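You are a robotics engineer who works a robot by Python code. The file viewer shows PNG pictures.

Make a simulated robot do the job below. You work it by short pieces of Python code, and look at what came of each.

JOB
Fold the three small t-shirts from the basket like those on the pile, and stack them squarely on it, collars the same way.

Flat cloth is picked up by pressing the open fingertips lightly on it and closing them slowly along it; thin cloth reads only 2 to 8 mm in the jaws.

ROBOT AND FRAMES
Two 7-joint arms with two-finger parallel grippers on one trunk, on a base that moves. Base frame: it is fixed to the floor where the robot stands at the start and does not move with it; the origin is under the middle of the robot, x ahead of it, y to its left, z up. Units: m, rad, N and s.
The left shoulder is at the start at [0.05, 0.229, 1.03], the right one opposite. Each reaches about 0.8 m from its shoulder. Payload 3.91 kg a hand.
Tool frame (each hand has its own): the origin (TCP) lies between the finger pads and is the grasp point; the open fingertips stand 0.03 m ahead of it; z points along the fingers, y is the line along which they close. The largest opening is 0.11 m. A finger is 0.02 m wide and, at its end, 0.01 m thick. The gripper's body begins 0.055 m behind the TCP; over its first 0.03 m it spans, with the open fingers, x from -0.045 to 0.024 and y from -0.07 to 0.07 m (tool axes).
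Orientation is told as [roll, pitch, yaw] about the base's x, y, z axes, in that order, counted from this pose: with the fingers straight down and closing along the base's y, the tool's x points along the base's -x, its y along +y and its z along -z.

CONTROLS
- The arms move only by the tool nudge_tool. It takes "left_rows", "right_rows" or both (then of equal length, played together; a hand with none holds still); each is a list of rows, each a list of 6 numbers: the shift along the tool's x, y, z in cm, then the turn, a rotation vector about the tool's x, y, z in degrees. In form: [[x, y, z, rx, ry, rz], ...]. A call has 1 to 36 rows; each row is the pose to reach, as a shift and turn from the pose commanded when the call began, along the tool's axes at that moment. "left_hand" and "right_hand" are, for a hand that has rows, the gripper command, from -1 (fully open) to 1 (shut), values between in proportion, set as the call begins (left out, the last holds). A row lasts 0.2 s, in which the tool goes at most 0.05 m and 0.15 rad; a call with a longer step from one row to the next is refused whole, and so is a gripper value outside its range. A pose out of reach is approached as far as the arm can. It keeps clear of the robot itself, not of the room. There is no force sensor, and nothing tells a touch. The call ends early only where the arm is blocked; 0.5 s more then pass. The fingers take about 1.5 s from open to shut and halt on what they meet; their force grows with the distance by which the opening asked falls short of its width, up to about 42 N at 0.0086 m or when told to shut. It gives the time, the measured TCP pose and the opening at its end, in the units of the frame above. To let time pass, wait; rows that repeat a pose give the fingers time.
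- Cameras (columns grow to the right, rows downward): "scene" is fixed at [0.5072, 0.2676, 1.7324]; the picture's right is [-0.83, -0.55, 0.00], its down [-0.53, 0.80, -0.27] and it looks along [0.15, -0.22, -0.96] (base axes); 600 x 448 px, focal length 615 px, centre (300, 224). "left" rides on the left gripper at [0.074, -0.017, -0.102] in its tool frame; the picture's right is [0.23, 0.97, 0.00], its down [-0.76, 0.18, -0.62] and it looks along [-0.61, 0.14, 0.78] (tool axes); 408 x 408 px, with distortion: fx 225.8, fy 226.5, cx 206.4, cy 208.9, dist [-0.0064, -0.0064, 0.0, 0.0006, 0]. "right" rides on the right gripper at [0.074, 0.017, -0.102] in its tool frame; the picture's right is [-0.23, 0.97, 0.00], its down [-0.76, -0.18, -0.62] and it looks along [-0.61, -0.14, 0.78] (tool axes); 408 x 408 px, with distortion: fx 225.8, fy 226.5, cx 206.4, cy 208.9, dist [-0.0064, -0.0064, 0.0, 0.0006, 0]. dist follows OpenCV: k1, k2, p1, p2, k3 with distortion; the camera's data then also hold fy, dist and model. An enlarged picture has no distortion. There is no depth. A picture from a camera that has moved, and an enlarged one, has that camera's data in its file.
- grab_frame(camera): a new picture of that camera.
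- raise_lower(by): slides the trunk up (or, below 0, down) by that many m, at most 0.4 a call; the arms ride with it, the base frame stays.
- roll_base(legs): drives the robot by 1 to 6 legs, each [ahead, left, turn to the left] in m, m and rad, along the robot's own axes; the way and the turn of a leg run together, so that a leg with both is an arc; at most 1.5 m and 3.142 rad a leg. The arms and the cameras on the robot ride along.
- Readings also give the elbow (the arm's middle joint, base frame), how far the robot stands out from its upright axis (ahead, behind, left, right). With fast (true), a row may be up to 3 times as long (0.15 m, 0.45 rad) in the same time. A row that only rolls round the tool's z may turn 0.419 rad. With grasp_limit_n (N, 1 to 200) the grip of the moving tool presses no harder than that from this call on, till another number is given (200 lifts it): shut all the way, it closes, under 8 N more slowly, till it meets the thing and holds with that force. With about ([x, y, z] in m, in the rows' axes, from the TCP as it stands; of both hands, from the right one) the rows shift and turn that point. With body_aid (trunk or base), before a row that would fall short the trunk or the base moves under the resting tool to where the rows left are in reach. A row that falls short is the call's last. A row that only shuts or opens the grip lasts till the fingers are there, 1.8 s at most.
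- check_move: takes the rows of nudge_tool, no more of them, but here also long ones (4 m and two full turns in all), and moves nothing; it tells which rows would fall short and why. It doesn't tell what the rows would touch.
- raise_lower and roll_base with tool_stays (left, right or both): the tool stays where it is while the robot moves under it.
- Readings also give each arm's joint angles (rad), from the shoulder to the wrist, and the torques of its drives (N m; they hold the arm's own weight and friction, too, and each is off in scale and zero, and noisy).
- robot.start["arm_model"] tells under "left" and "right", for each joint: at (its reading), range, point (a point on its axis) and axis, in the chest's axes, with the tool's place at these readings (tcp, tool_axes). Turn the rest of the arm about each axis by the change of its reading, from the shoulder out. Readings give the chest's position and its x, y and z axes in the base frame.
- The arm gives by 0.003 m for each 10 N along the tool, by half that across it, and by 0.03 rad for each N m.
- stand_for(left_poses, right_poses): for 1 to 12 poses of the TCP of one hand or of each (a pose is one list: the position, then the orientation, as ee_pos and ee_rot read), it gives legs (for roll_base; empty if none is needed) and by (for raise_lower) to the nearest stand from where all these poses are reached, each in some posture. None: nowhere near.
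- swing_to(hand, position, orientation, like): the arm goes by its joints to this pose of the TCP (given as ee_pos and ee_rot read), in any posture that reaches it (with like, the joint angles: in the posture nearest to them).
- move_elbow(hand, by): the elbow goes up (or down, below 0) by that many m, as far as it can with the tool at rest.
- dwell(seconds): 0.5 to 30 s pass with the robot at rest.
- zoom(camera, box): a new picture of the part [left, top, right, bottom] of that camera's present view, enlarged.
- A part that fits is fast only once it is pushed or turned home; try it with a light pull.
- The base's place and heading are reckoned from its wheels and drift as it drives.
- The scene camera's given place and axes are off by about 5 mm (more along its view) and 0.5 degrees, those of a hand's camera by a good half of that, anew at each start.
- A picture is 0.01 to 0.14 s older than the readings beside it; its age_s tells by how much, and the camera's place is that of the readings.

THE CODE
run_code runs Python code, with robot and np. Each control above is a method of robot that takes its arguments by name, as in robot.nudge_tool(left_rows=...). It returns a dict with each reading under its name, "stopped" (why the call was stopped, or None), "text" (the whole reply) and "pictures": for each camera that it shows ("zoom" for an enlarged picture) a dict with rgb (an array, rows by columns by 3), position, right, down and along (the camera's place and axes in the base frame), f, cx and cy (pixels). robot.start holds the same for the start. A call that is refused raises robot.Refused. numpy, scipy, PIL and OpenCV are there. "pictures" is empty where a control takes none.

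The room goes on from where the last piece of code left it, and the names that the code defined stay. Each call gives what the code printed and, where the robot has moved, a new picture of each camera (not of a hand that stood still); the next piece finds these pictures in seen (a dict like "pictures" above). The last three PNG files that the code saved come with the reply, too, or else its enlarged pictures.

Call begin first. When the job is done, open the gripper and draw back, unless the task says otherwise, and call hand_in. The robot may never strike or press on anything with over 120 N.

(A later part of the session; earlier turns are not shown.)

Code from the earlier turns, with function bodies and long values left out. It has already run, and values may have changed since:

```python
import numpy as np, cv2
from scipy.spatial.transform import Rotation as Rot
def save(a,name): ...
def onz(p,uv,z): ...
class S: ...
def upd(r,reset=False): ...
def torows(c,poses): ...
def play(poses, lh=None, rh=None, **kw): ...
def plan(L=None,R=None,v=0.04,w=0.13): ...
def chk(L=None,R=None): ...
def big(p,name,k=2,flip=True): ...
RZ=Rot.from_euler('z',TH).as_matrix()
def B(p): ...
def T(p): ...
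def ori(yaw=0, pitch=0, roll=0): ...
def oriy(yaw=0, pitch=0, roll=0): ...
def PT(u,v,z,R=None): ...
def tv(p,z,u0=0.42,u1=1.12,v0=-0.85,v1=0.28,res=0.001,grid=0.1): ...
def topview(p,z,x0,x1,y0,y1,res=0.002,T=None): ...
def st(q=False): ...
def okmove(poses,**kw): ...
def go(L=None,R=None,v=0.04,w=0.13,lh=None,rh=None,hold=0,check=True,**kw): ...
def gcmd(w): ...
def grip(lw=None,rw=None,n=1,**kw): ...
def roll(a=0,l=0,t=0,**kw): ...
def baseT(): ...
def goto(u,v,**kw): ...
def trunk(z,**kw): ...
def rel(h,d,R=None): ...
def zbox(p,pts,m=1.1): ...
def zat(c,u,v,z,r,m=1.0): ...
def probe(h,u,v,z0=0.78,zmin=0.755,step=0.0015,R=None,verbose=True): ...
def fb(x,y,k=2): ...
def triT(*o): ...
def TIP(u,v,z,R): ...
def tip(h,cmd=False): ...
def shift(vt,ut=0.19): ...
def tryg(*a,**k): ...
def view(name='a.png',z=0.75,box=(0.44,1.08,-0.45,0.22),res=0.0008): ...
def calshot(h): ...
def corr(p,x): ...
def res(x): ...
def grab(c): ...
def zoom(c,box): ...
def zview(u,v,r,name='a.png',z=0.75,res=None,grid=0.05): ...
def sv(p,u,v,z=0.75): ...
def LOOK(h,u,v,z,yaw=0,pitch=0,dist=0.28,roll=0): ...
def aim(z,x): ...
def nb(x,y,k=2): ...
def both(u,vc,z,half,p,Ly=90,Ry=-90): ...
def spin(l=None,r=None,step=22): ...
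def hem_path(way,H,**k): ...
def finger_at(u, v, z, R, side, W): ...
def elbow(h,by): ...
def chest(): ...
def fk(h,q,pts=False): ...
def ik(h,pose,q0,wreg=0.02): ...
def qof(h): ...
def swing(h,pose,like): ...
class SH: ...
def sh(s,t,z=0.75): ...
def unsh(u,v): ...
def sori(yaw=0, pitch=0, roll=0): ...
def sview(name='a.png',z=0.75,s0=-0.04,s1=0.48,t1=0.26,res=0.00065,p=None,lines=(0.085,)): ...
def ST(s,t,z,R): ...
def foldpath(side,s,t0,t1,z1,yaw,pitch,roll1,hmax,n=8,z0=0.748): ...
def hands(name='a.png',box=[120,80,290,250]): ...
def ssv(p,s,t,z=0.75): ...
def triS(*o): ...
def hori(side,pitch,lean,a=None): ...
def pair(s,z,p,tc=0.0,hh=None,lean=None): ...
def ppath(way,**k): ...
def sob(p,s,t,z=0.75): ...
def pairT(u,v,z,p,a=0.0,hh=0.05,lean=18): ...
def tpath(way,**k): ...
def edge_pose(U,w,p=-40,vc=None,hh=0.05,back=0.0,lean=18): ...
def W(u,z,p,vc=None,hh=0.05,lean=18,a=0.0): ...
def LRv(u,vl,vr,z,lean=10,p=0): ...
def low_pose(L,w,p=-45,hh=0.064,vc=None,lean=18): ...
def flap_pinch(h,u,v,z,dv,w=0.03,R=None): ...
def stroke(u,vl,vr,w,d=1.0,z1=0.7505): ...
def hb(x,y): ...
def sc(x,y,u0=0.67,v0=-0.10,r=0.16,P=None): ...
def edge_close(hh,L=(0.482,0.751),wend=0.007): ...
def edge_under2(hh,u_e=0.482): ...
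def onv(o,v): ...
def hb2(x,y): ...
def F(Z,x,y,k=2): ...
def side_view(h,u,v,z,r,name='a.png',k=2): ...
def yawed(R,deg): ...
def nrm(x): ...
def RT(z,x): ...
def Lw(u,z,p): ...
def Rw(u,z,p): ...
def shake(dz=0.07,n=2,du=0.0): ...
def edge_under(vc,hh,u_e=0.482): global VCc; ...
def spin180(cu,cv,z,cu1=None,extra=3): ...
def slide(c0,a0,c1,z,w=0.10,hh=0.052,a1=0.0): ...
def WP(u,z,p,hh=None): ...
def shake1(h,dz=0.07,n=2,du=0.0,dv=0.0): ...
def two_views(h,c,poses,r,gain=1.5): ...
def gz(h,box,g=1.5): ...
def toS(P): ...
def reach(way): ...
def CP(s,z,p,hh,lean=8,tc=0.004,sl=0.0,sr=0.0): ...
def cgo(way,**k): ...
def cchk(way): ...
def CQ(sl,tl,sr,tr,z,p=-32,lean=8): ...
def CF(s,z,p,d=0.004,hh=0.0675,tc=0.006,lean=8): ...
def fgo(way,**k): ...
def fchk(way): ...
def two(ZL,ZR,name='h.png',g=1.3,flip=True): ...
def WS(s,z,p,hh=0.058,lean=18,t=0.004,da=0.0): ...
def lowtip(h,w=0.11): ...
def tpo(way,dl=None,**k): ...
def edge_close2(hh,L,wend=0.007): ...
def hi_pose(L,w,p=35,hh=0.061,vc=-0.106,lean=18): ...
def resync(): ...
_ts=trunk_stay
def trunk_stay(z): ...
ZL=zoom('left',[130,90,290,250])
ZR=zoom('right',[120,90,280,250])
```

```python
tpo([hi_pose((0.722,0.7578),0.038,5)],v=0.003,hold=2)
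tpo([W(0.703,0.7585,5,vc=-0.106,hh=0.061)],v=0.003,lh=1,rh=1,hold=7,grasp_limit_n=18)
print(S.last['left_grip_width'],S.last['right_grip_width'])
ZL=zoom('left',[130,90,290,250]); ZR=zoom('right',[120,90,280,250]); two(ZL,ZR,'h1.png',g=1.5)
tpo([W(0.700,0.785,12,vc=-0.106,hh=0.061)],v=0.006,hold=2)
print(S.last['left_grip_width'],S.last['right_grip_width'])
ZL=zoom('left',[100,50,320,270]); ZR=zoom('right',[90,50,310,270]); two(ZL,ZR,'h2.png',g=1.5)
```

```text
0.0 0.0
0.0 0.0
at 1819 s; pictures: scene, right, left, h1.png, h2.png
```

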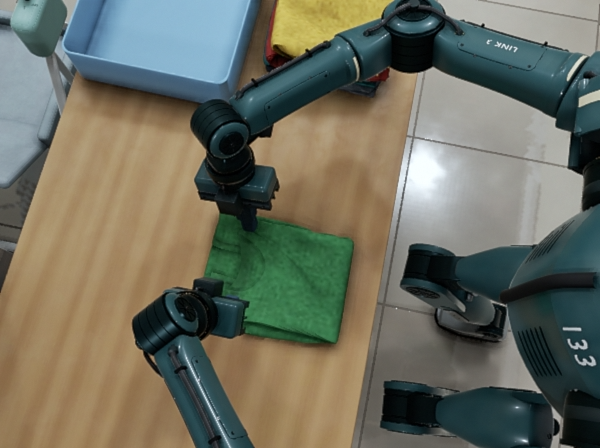

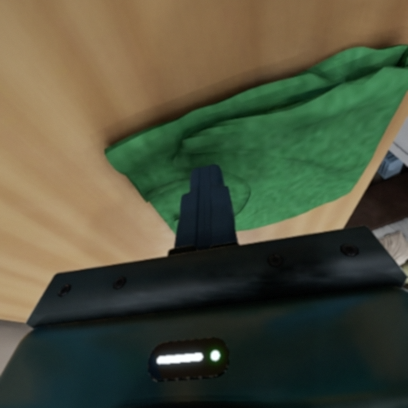

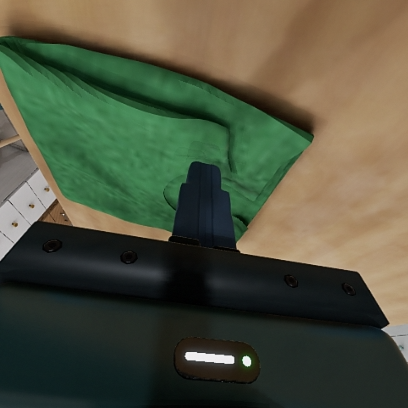

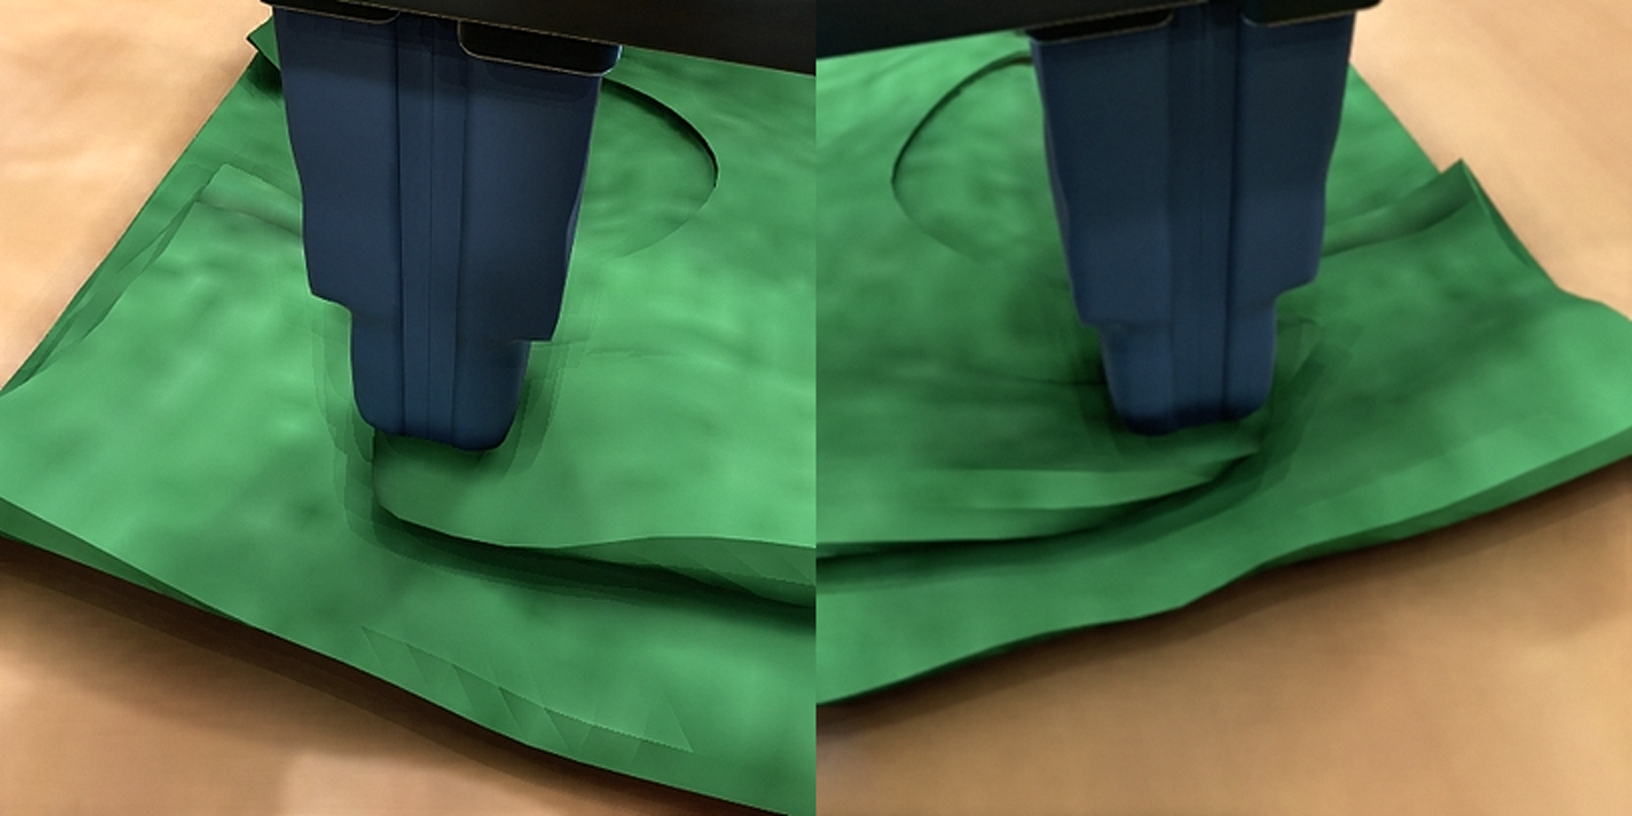

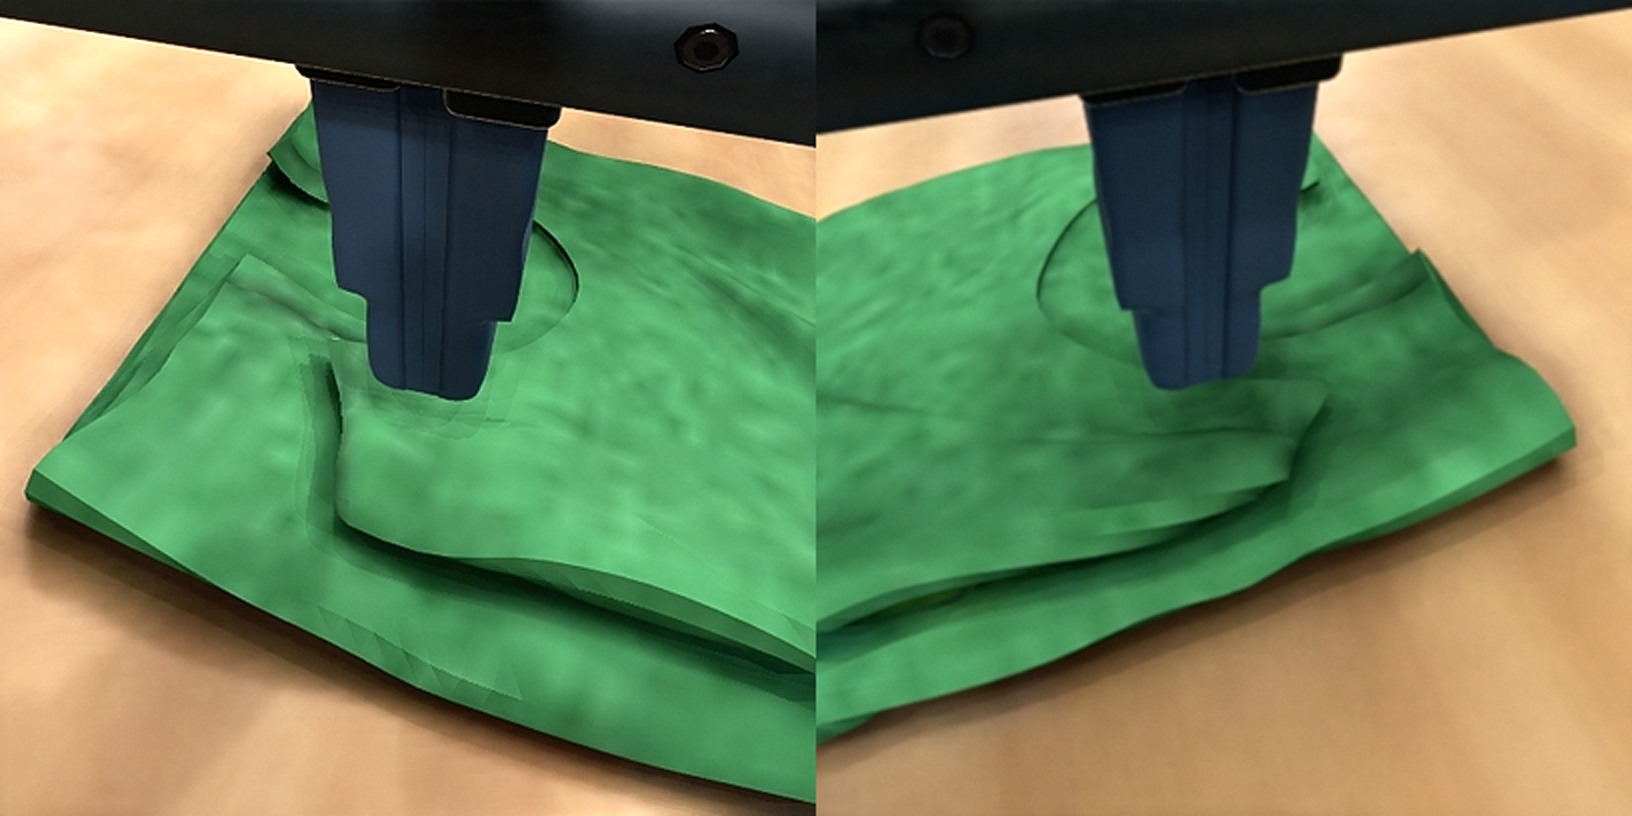

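```python
DL=-0.006
tpo([hi_pose((0.719,0.785),0.032,8)],v=0.01,lh=gcmd(0.032),rh=gcmd(0.032),hold=5,grasp_limit_n=200)
tpo([hi_pose((0.719,0.7515),0.032,8)],v=0.006,hold=2)
print(tip('left'),tip('right'))
ZL=zoom('left',[130,90,290,250]); ZR=zoom('right',[120,90,280,250]); two(ZL,ZR,'h0.png',g=1.5)
for w in (0.024,0.016,0.009):
    tpo([hi_pose((0.718,0.752),w,8)],v=0.004,lh=gcmd(w),rh=gcmd(w),hold=1)
ZL=zoom('left',[130,90,290,250]); ZR=zoom('right',[120,90,280,250]); two(ZL,ZR,'h1.png',g=1.5)
tpo([hi_pose((0.718,0.7525),0.003,8)],v=0.003,lh=1,rh=1,hold=4,grasp_limit_n=18)
print(S.last['left_grip_width'],S.last['right_grip_width'])
tpo([W(0.714,0.782,12,vc=-0.106,hh=0.061)],v=0.006,hold=2)
print(S.last['left_grip_width'],S.last['right_grip_width'])
ZL=zoom('left',[100,50,320,270]); ZR=zoom('right',[90,50,310,270]); two(ZL,ZR,'h2.png',g=1.5)
```

```text
[ 0.6968 -0.044   0.7535] [ 0.7029 -0.1669  0.7553]
0.0027 0.0
0.0027 0.0
at 1827 s; pictures: scene, right, left, h0.png, h1.png, h2.png
```

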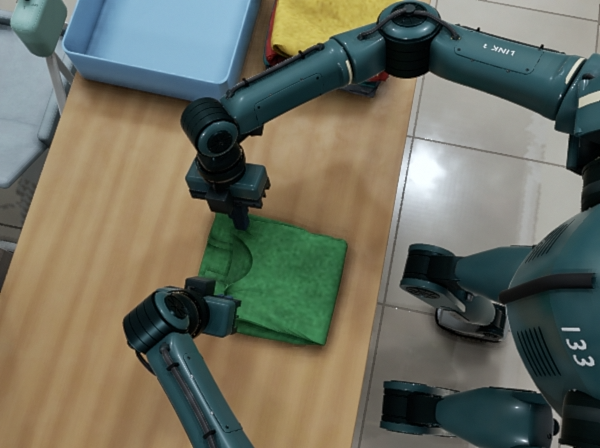

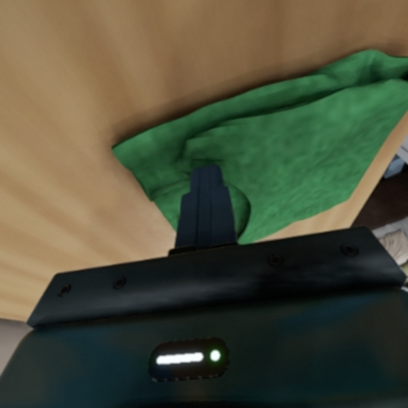

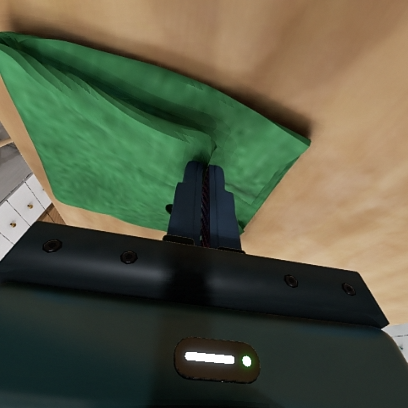

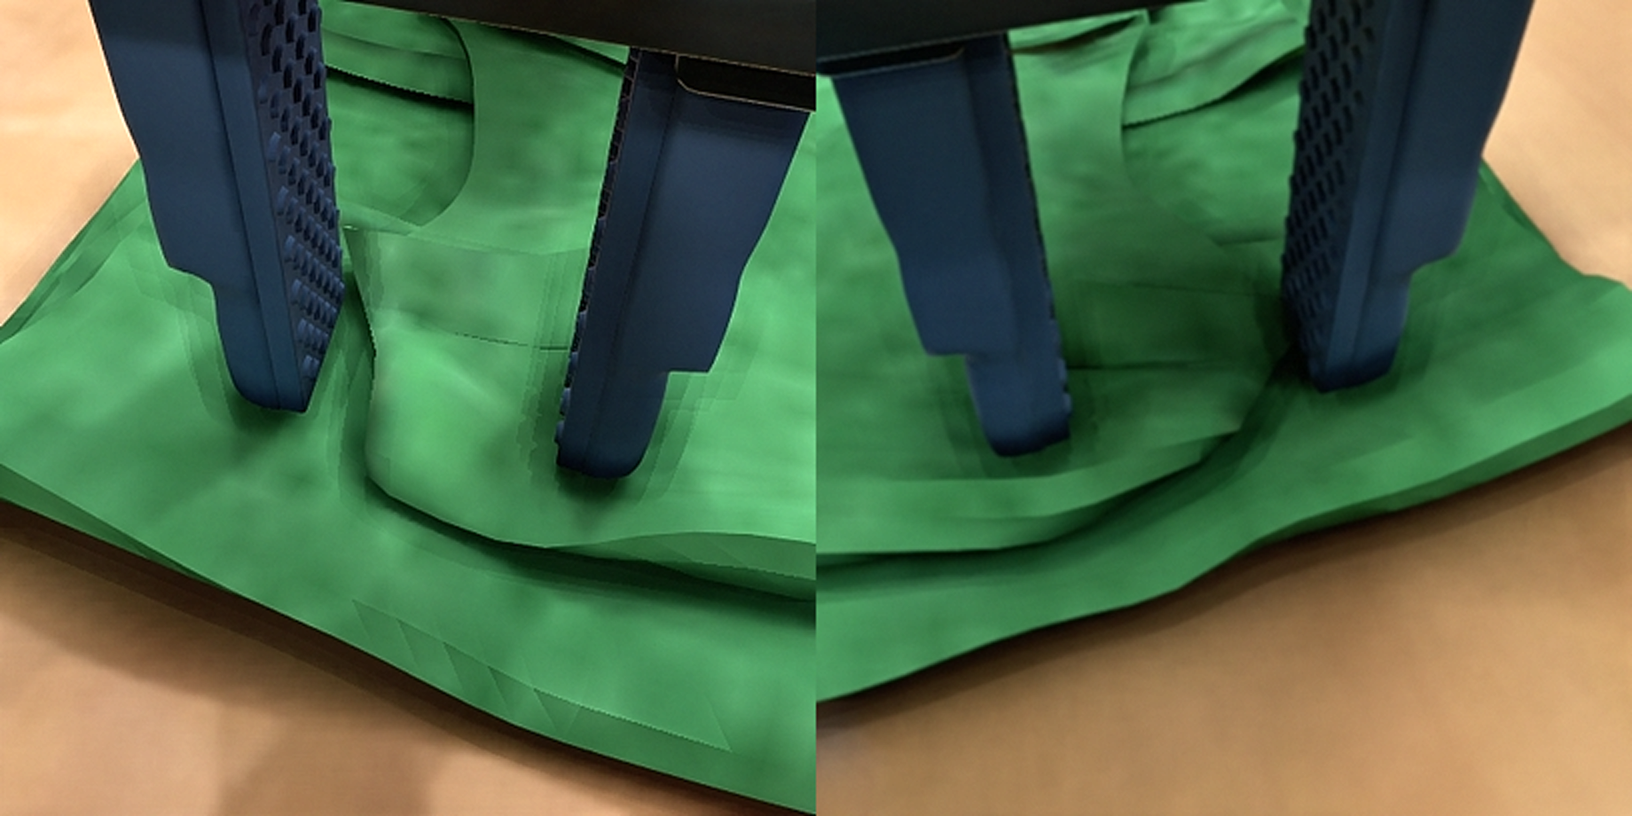

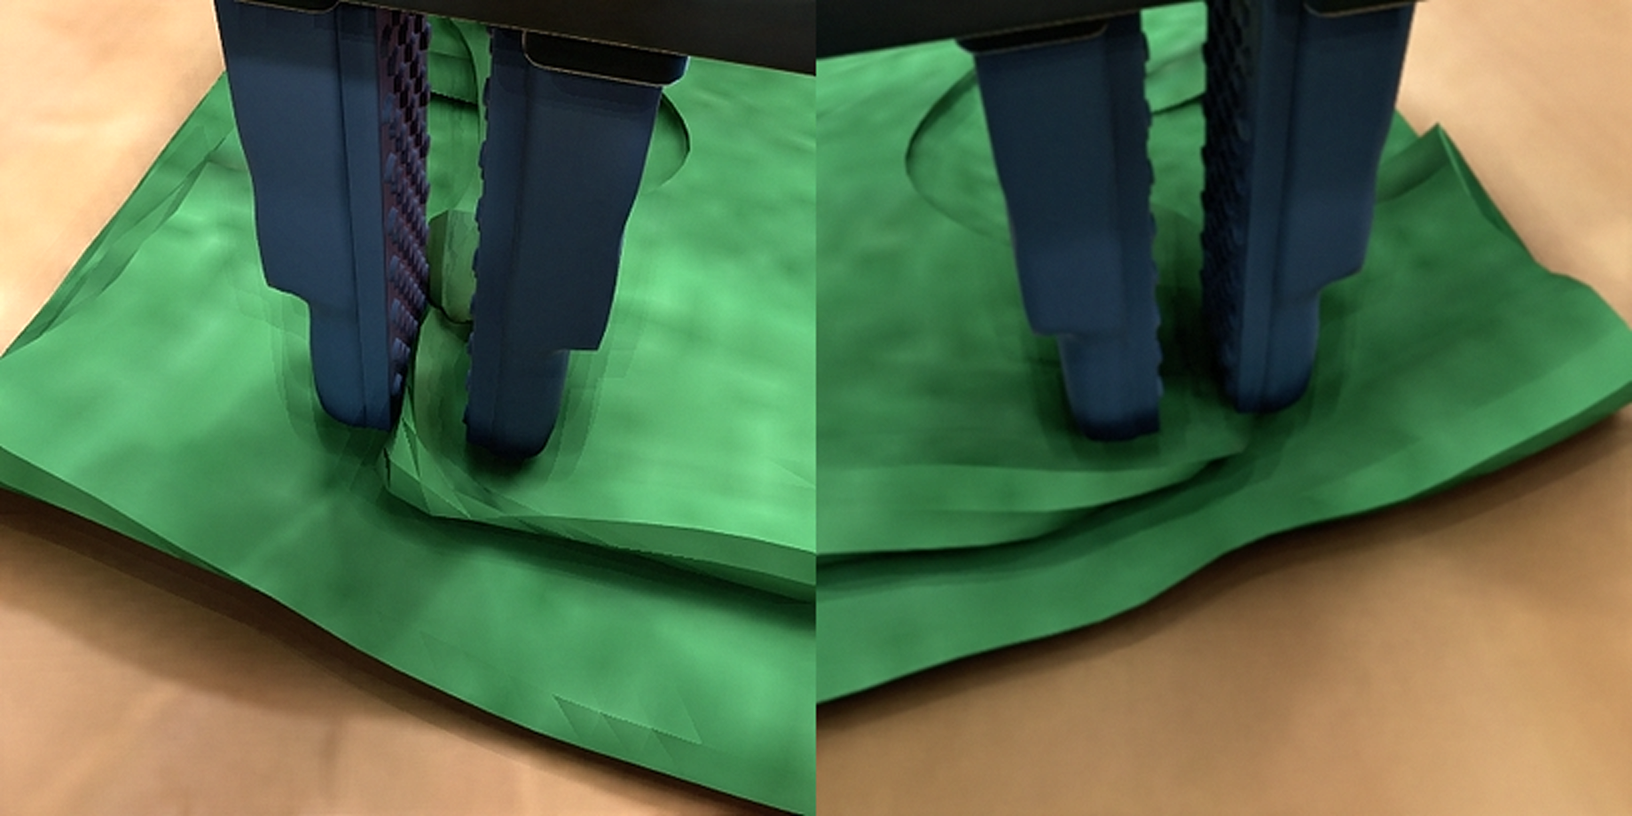

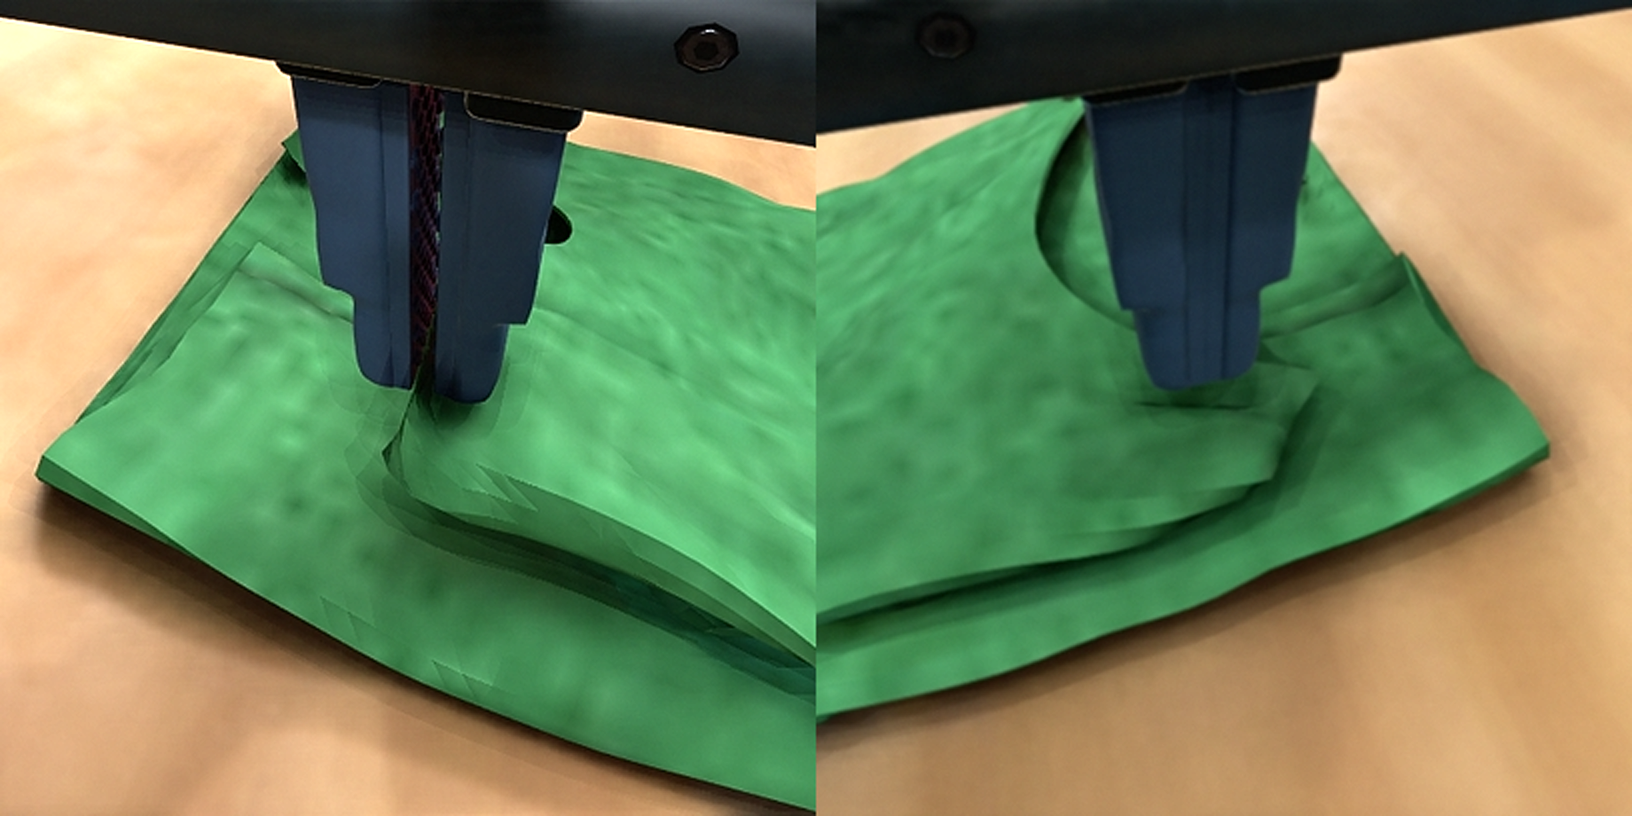

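```python
e=[T(onz(*F(ZR,*q),0.764)) for q in [(504,380),(475,425),(467,465)]]; print(np.round(e,4))
ue=float(e[1][0])+0.006; vr=-0.169
def Rhi(L,w,p):
    a=np.radians(p); c=np.array(L)+w/2*np.array([-np.cos(a),np.sin(a)])
    return pairT(*W(c[0],c[1],p,vc=vr+0.061,hh=0.061))[1]
go(R=Rhi((ue,0.785),0.034,12),v=0.01,rh=gcmd(0.034),hold=5,grasp_limit_n=200)
go(R=Rhi((ue,0.7475),0.034,12),v=0.006,hold=2); print(tip('right'))
Z,a=gz('right',[120,90,280,250])
for w in (0.026,0.018,0.010):
    go(R=Rhi((ue-0.001-(0.034-w)*0.25,0.748),w,10),v=0.004,rh=gcmd(w),hold=1)
Z,b=gz('right',[120,90,280,250]); save(np.hstack([a,b]),'h1.png')
go(R=Rhi((ue-0.008,0.7495),0.003,10),v=0.003,rh=1,hold=4,grasp_limit_n=18)
go(R=Rhi((ue-0.012,0.78),0.003,12),v=0.006,hold=2)
print(S.last['left_grip_width'],S.last['right_grip_width'],tip('left'),tip('right'))
ZL=zoom('left',[100,50,320,270]); ZR=zoom('right',[90,50,310,270]); two(ZL,ZR,'h2.png',g=1.5)
```

```text
[[ 0.734  -0.1672  0.764 ]
 [ 0.7254 -0.175   0.764 ]
 [ 0.7214 -0.1829  0.764 ]]
[ 0.7148 -0.1692  0.7527]
0.0027 0.0018 [ 0.7084 -0.0443  0.7822] [ 0.7177 -0.1687  0.78  ]
at 1835 s; pictures: scene, right, h1.png, h2.png
```

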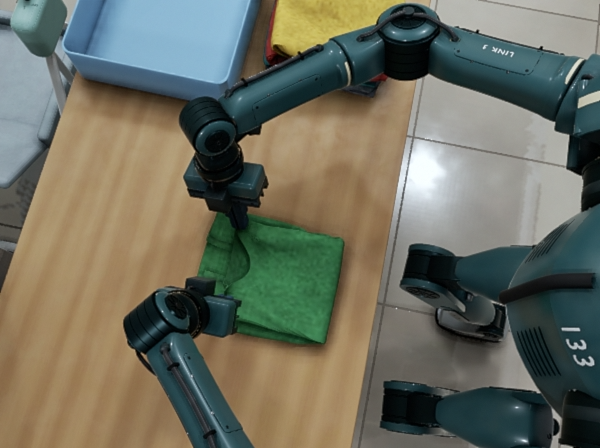

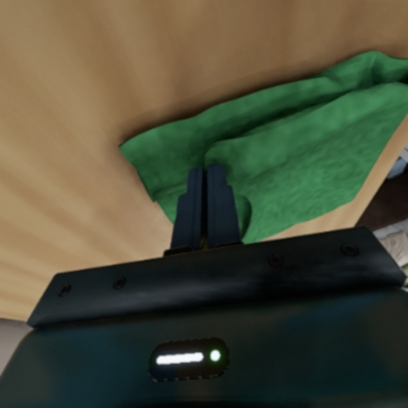

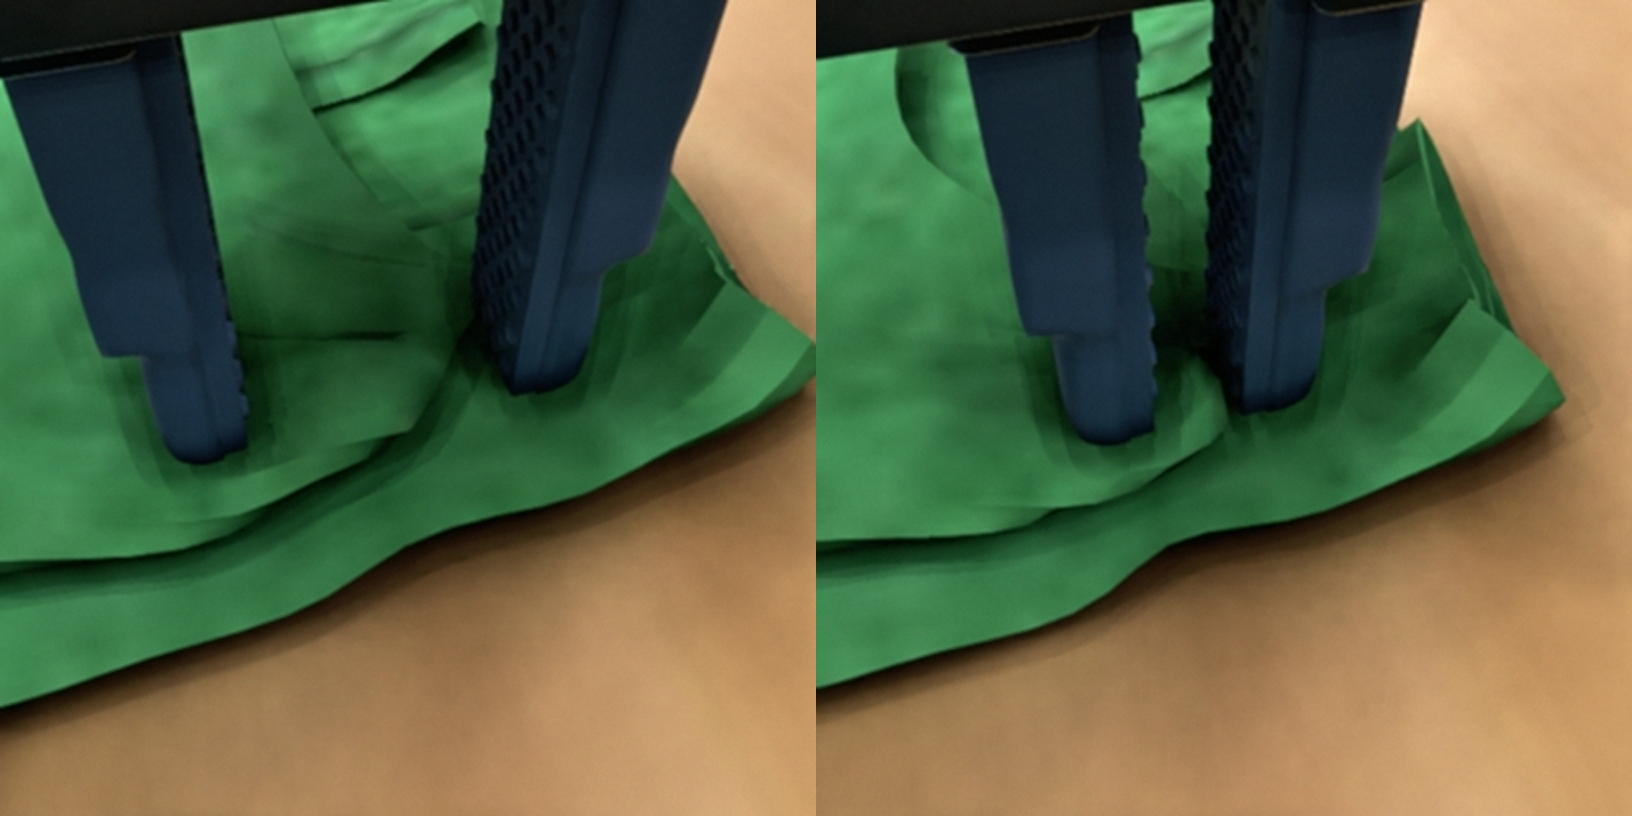

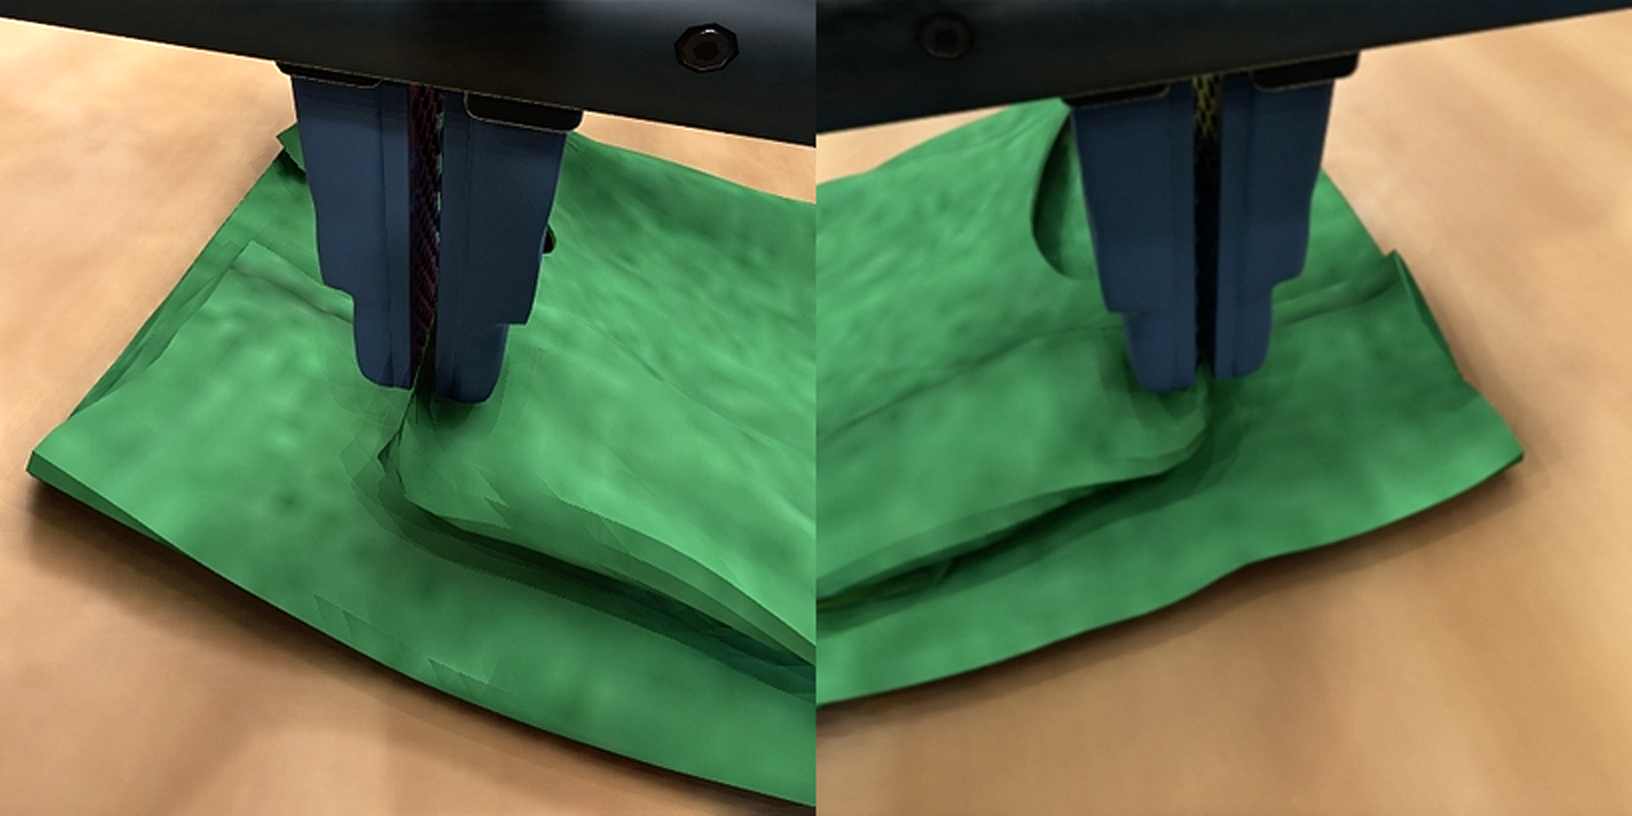

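```python
def both_rel(du,dv,dz,dp=0,**k):
    out={}
    for h,key in (('left','L'),('right','R')):
        P,R=S.cmd[h]; t=T(P+0.03*R[:,2])+np.array([du,dv,dz])
        R2=RZ@Rot.from_euler('y',dp,degrees=True).as_matrix()@RZ.T@R
        out[key]=TIP(*t,R2)
    return go(**out,**k)
ims=[]
def top_im():
    p=zat('scene',0.665,-0.10,0.76,0.13); return np.array(tv(p,0.757,0.52,0.81,-0.22,0.02,res=0.0005,grid=0.05))
ims.append(top_im())
both_rel(0.004,0.002,0.035,v=0.008,hold=2); ims.append(top_im())
both_rel(0.022,0.002,0.0,v=0.006,hold=2); ims.append(top_im())
save(np.hstack(ims),'t.png')
print(S.last['left_grip_width'],S.last['right_grip_width'],tip('left'),tip('right'))
ZL=zoom('left',[0,0,340,340]); ZR=zoom('right',[68,0,408,340]); two(ZL,ZR,'h2.png',g=1.5)
```

```text
0.0027 0.0018 [ 0.7341 -0.0397  0.8167] [ 0.7436 -0.1655  0.814 ]
at 1838 s; pictures: scene, right, left, t.png, h2.png
```

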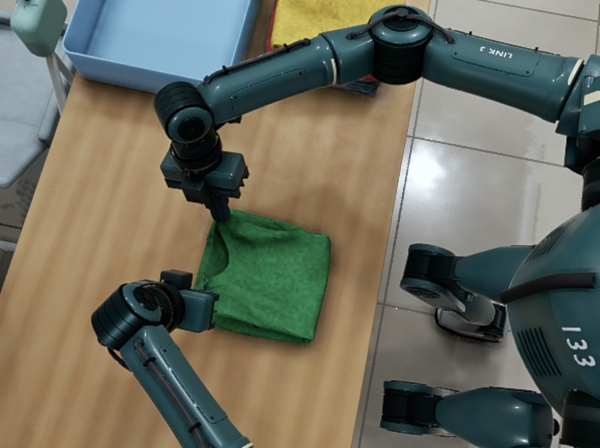

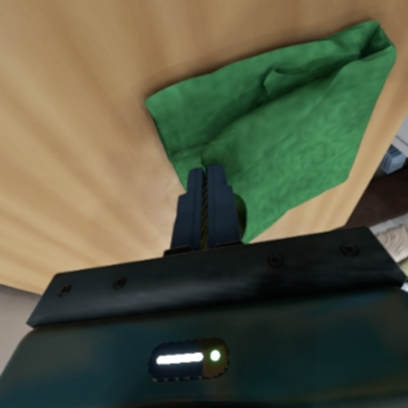

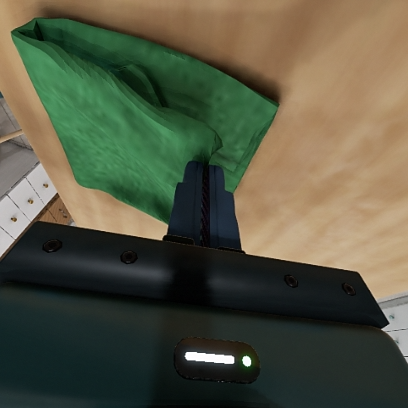

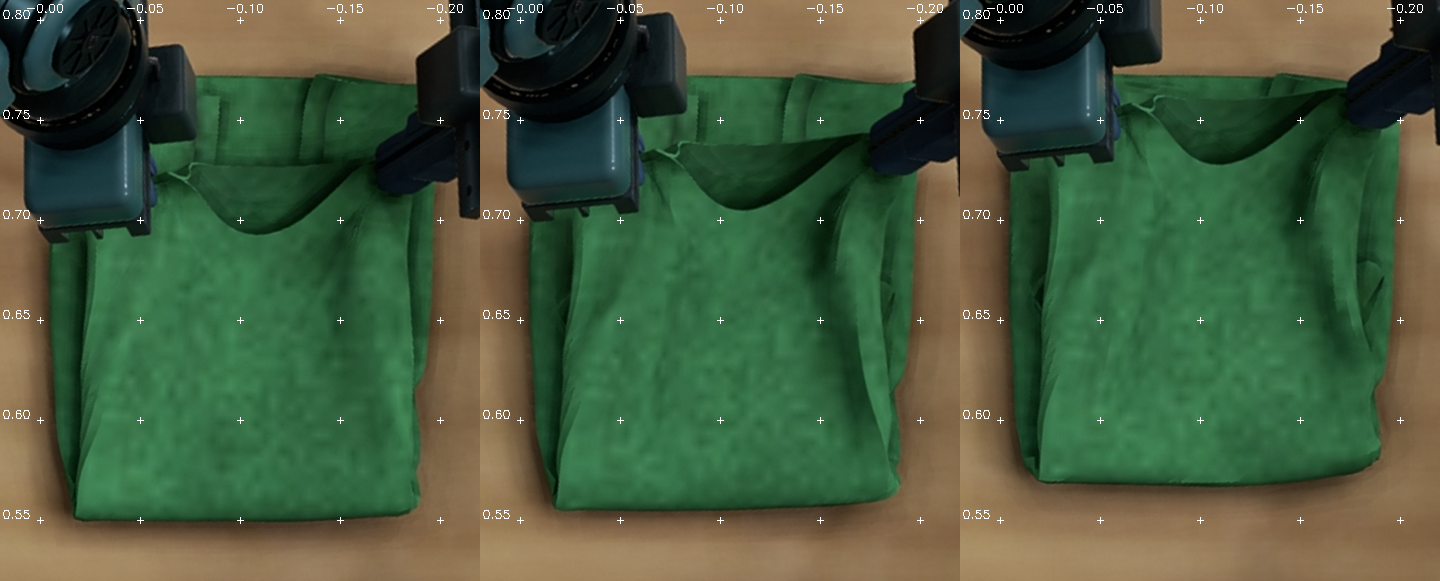

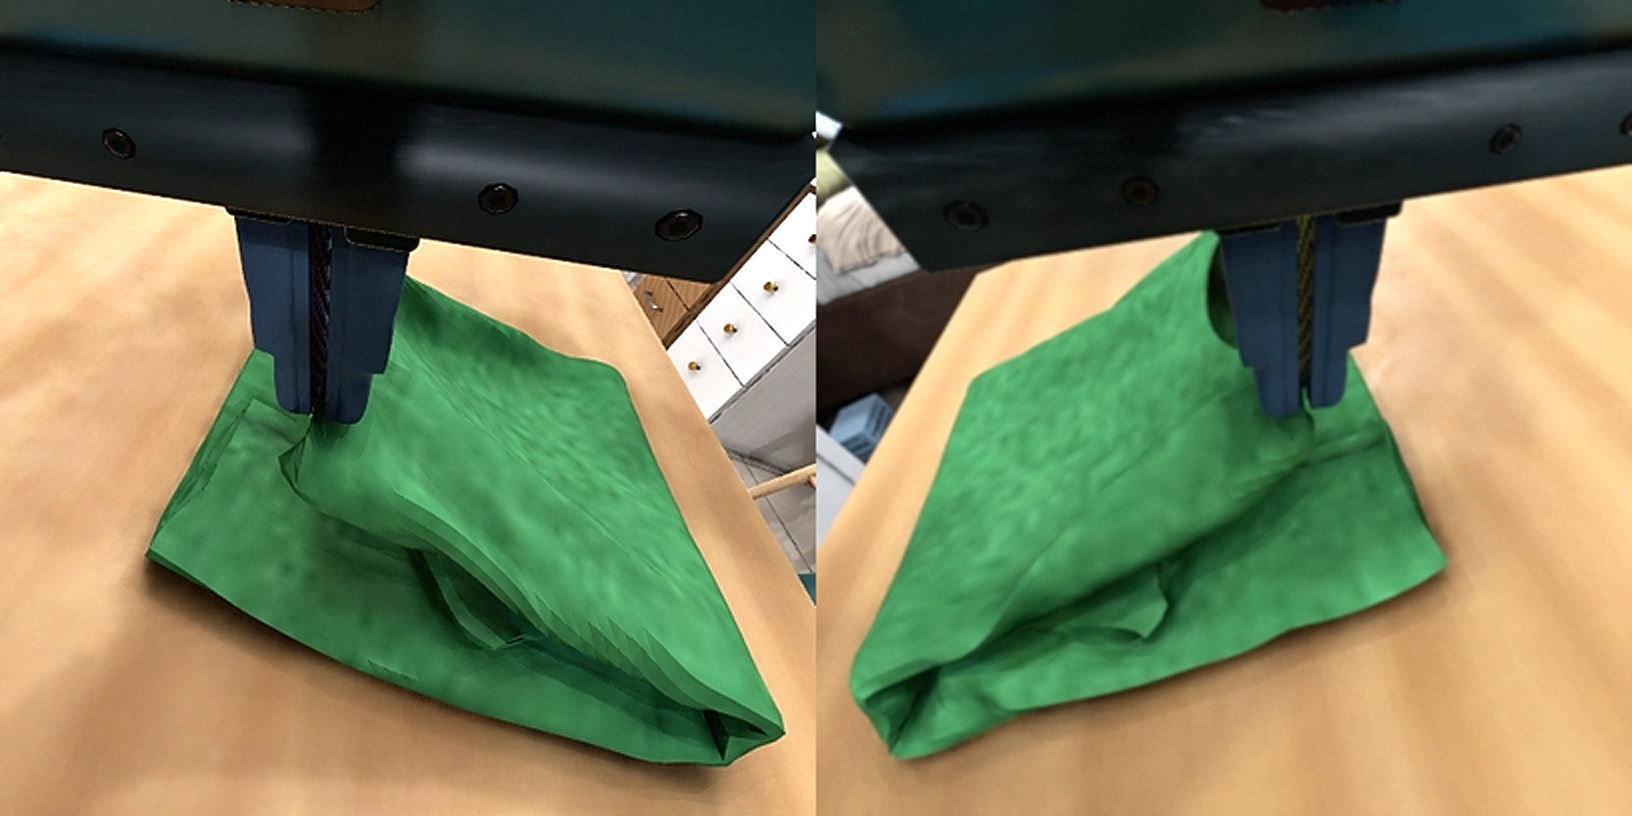

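```python
a=pairT(*W(0.745,0.795,18,vc=-0.101,hh=0.064))[0]; b=pairT(*W(0.751,0.795,18,vc=-0.101,hh=0.064))[1]
a2=pairT(*W(0.752,0.767,22,vc=-0.100,hh=0.064))[0]; b2=pairT(*W(0.756,0.767,22,vc=-0.100,hh=0.064))[1]
go(L=[a,a2],R=[b,b2],v=0.007,hold=2)
both_rel(0.004,0,0.002,v=0.004,lh=gcmd(0.014),rh=gcmd(0.014),hold=4)
both_rel(0.014,0,0.008,-5,v=0.006,hold=1); both_rel(0.005,0,0.04,-8,v=0.015)
tpath([W(0.68,0.83,0,vc=-0.10,hh=0.15,lean=30)],v=0.035,hold=2,lh=gcmd(0.1),rh=gcmd(0.1),grasp_limit_n=200)
Z=zview(0.67,-0.10,0.14,'z1.png',0.765)
ZL=zat('left',0.67,-0.07,0.76,0.09); ZR=zat('right',0.67,-0.13,0.76,0.09); two(ZL,ZR,g=1.4)
```

```text
Traceback (most recent call last):
  File "code359", line 3, in <module>
    go(L=[a,a2],R=[b,b2],v=0.007,hold=2)
    ~~^^^^^^^^^^^^^^^^^^^^^^^^^^^^^^^^^^
RuntimeError: not moved: left hand would fall short: row 9 (row 9: joint 4 at its end (1 is at the shoulder); short by 0.004 m and 0.0 rad; the last pose is in reach with the trunk moved by -0.05 m; with body_aid the robot looks for a place from which the rows are in reach)
at 1838 s; pictures: scene
```

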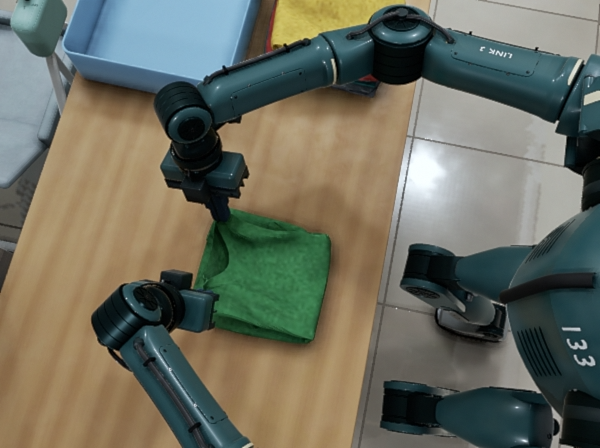

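```python
a=pairT(*W(0.745,0.795,14,vc=-0.101,hh=0.064))[0]; b=pairT(*W(0.751,0.795,14,vc=-0.101,hh=0.064))[1]
a2=pairT(*W(0.752,0.767,15,vc=-0.100,hh=0.064))[0]; b2=pairT(*W(0.756,0.767,15,vc=-0.100,hh=0.064))[1]
go(L=[a,a2],R=[b,b2],v=0.007,hold=2)
both_rel(0.004,0,0.002,v=0.004,lh=gcmd(0.014),rh=gcmd(0.014),hold=4)
both_rel(0.014,0,0.008,-5,v=0.006,hold=1); both_rel(0.005,0,0.04,-8,v=0.015)
tpath([W(0.68,0.83,0,vc=-0.10,hh=0.15,lean=30)],v=0.035,hold=2,lh=gcmd(0.1),rh=gcmd(0.1),grasp_limit_n=200)
Z=zview(0.67,-0.10,0.14,'z1.png',0.765)
ZL=zat('left',0.67,-0.07,0.76,0.09); ZR=zat('right',0.67,-0.13,0.76,0.09); two(ZL,ZR,g=1.4)
```

```text
at 1846 s; pictures: scene, right, left, z1.png, h.png
```

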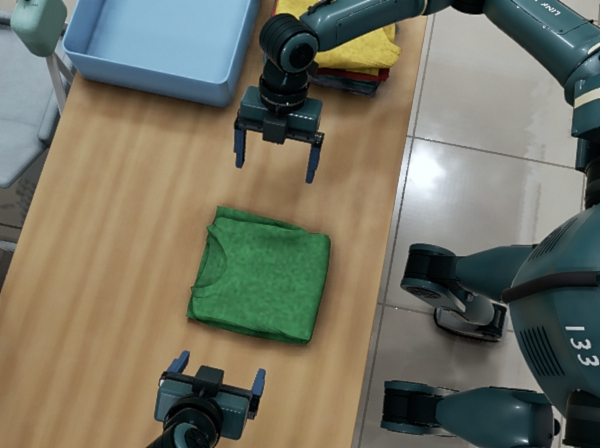

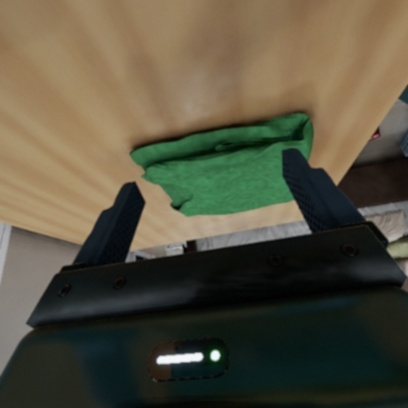

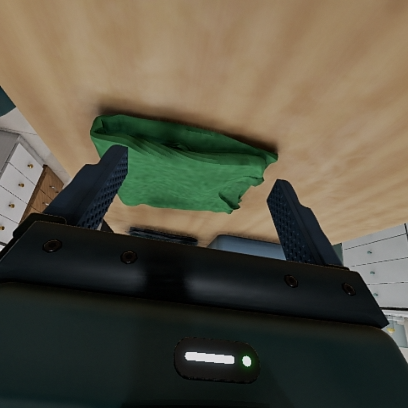

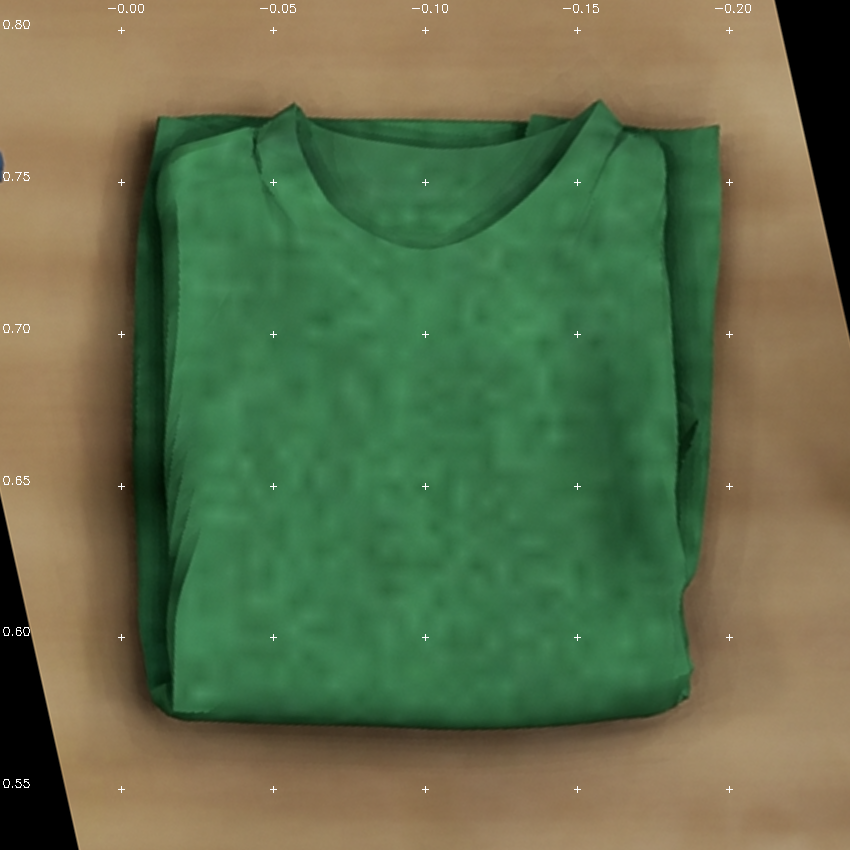

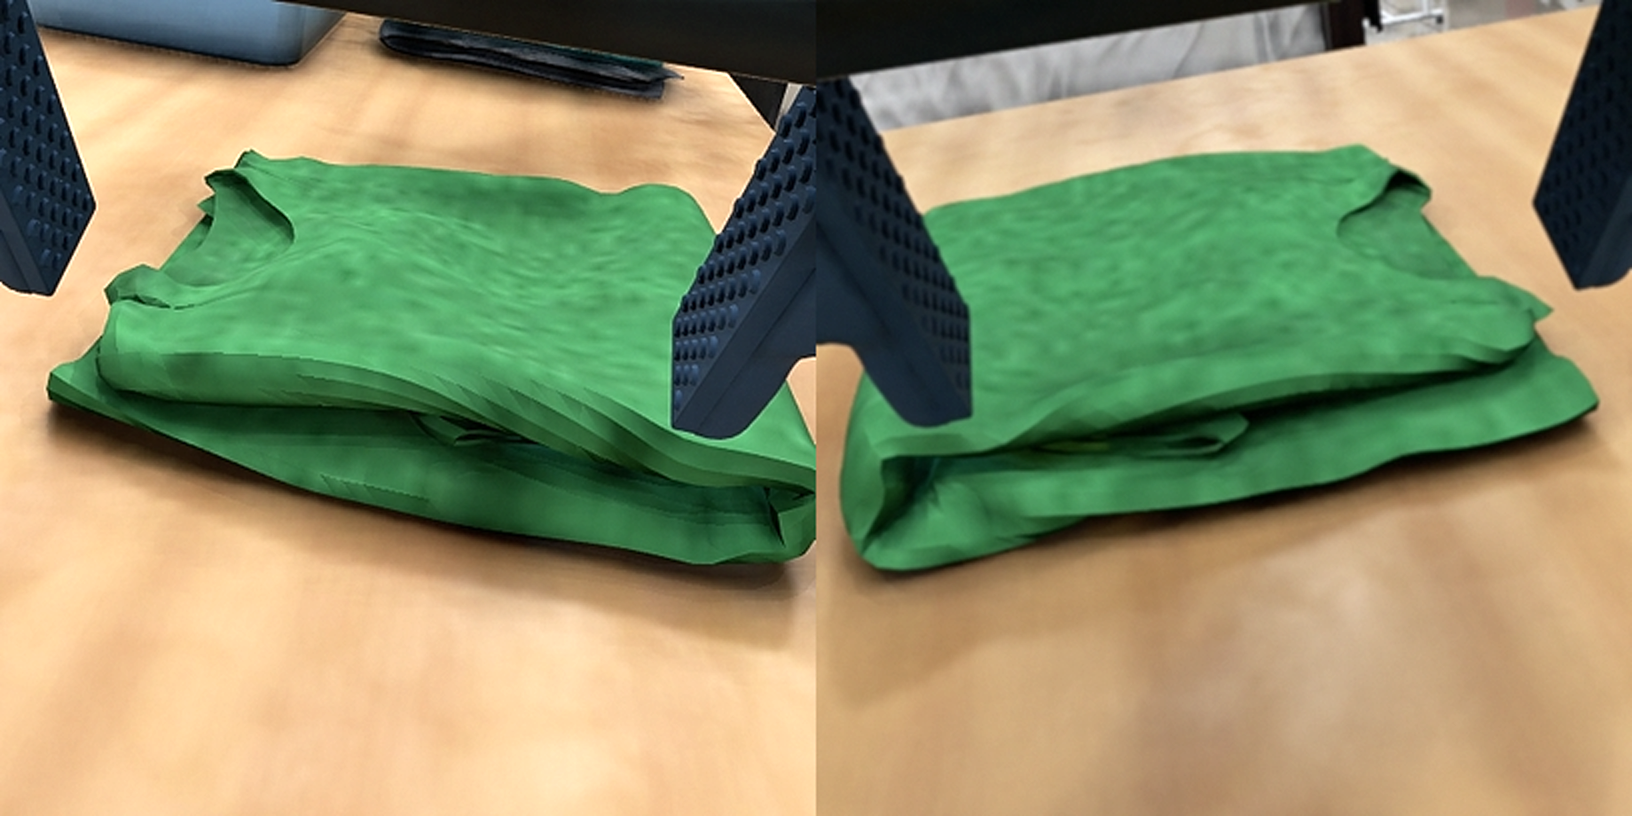

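```python
tpath([W(0.62,0.88,0,vc=-0.10,hh=0.19)],v=0.04,hold=1)
trunk_stay(1.15)
spin180(0.670,-0.099,0.751,0.615,extra=2)
Z=zview(0.615,-0.10,0.15,'z1.png',0.765)
```

```text
None [0.2142, -0.0307, 1.1488] [0.6217 0.09   0.8802] [ 0.6195 -0.2899  0.8778]
[0.6222 0.0907 0.8791] [ 0.6196 -0.291   0.8787]
[ 0.6723 -0.0997  0.753 ]
at 1867 s; pictures: scene, right, left, z1.png
```

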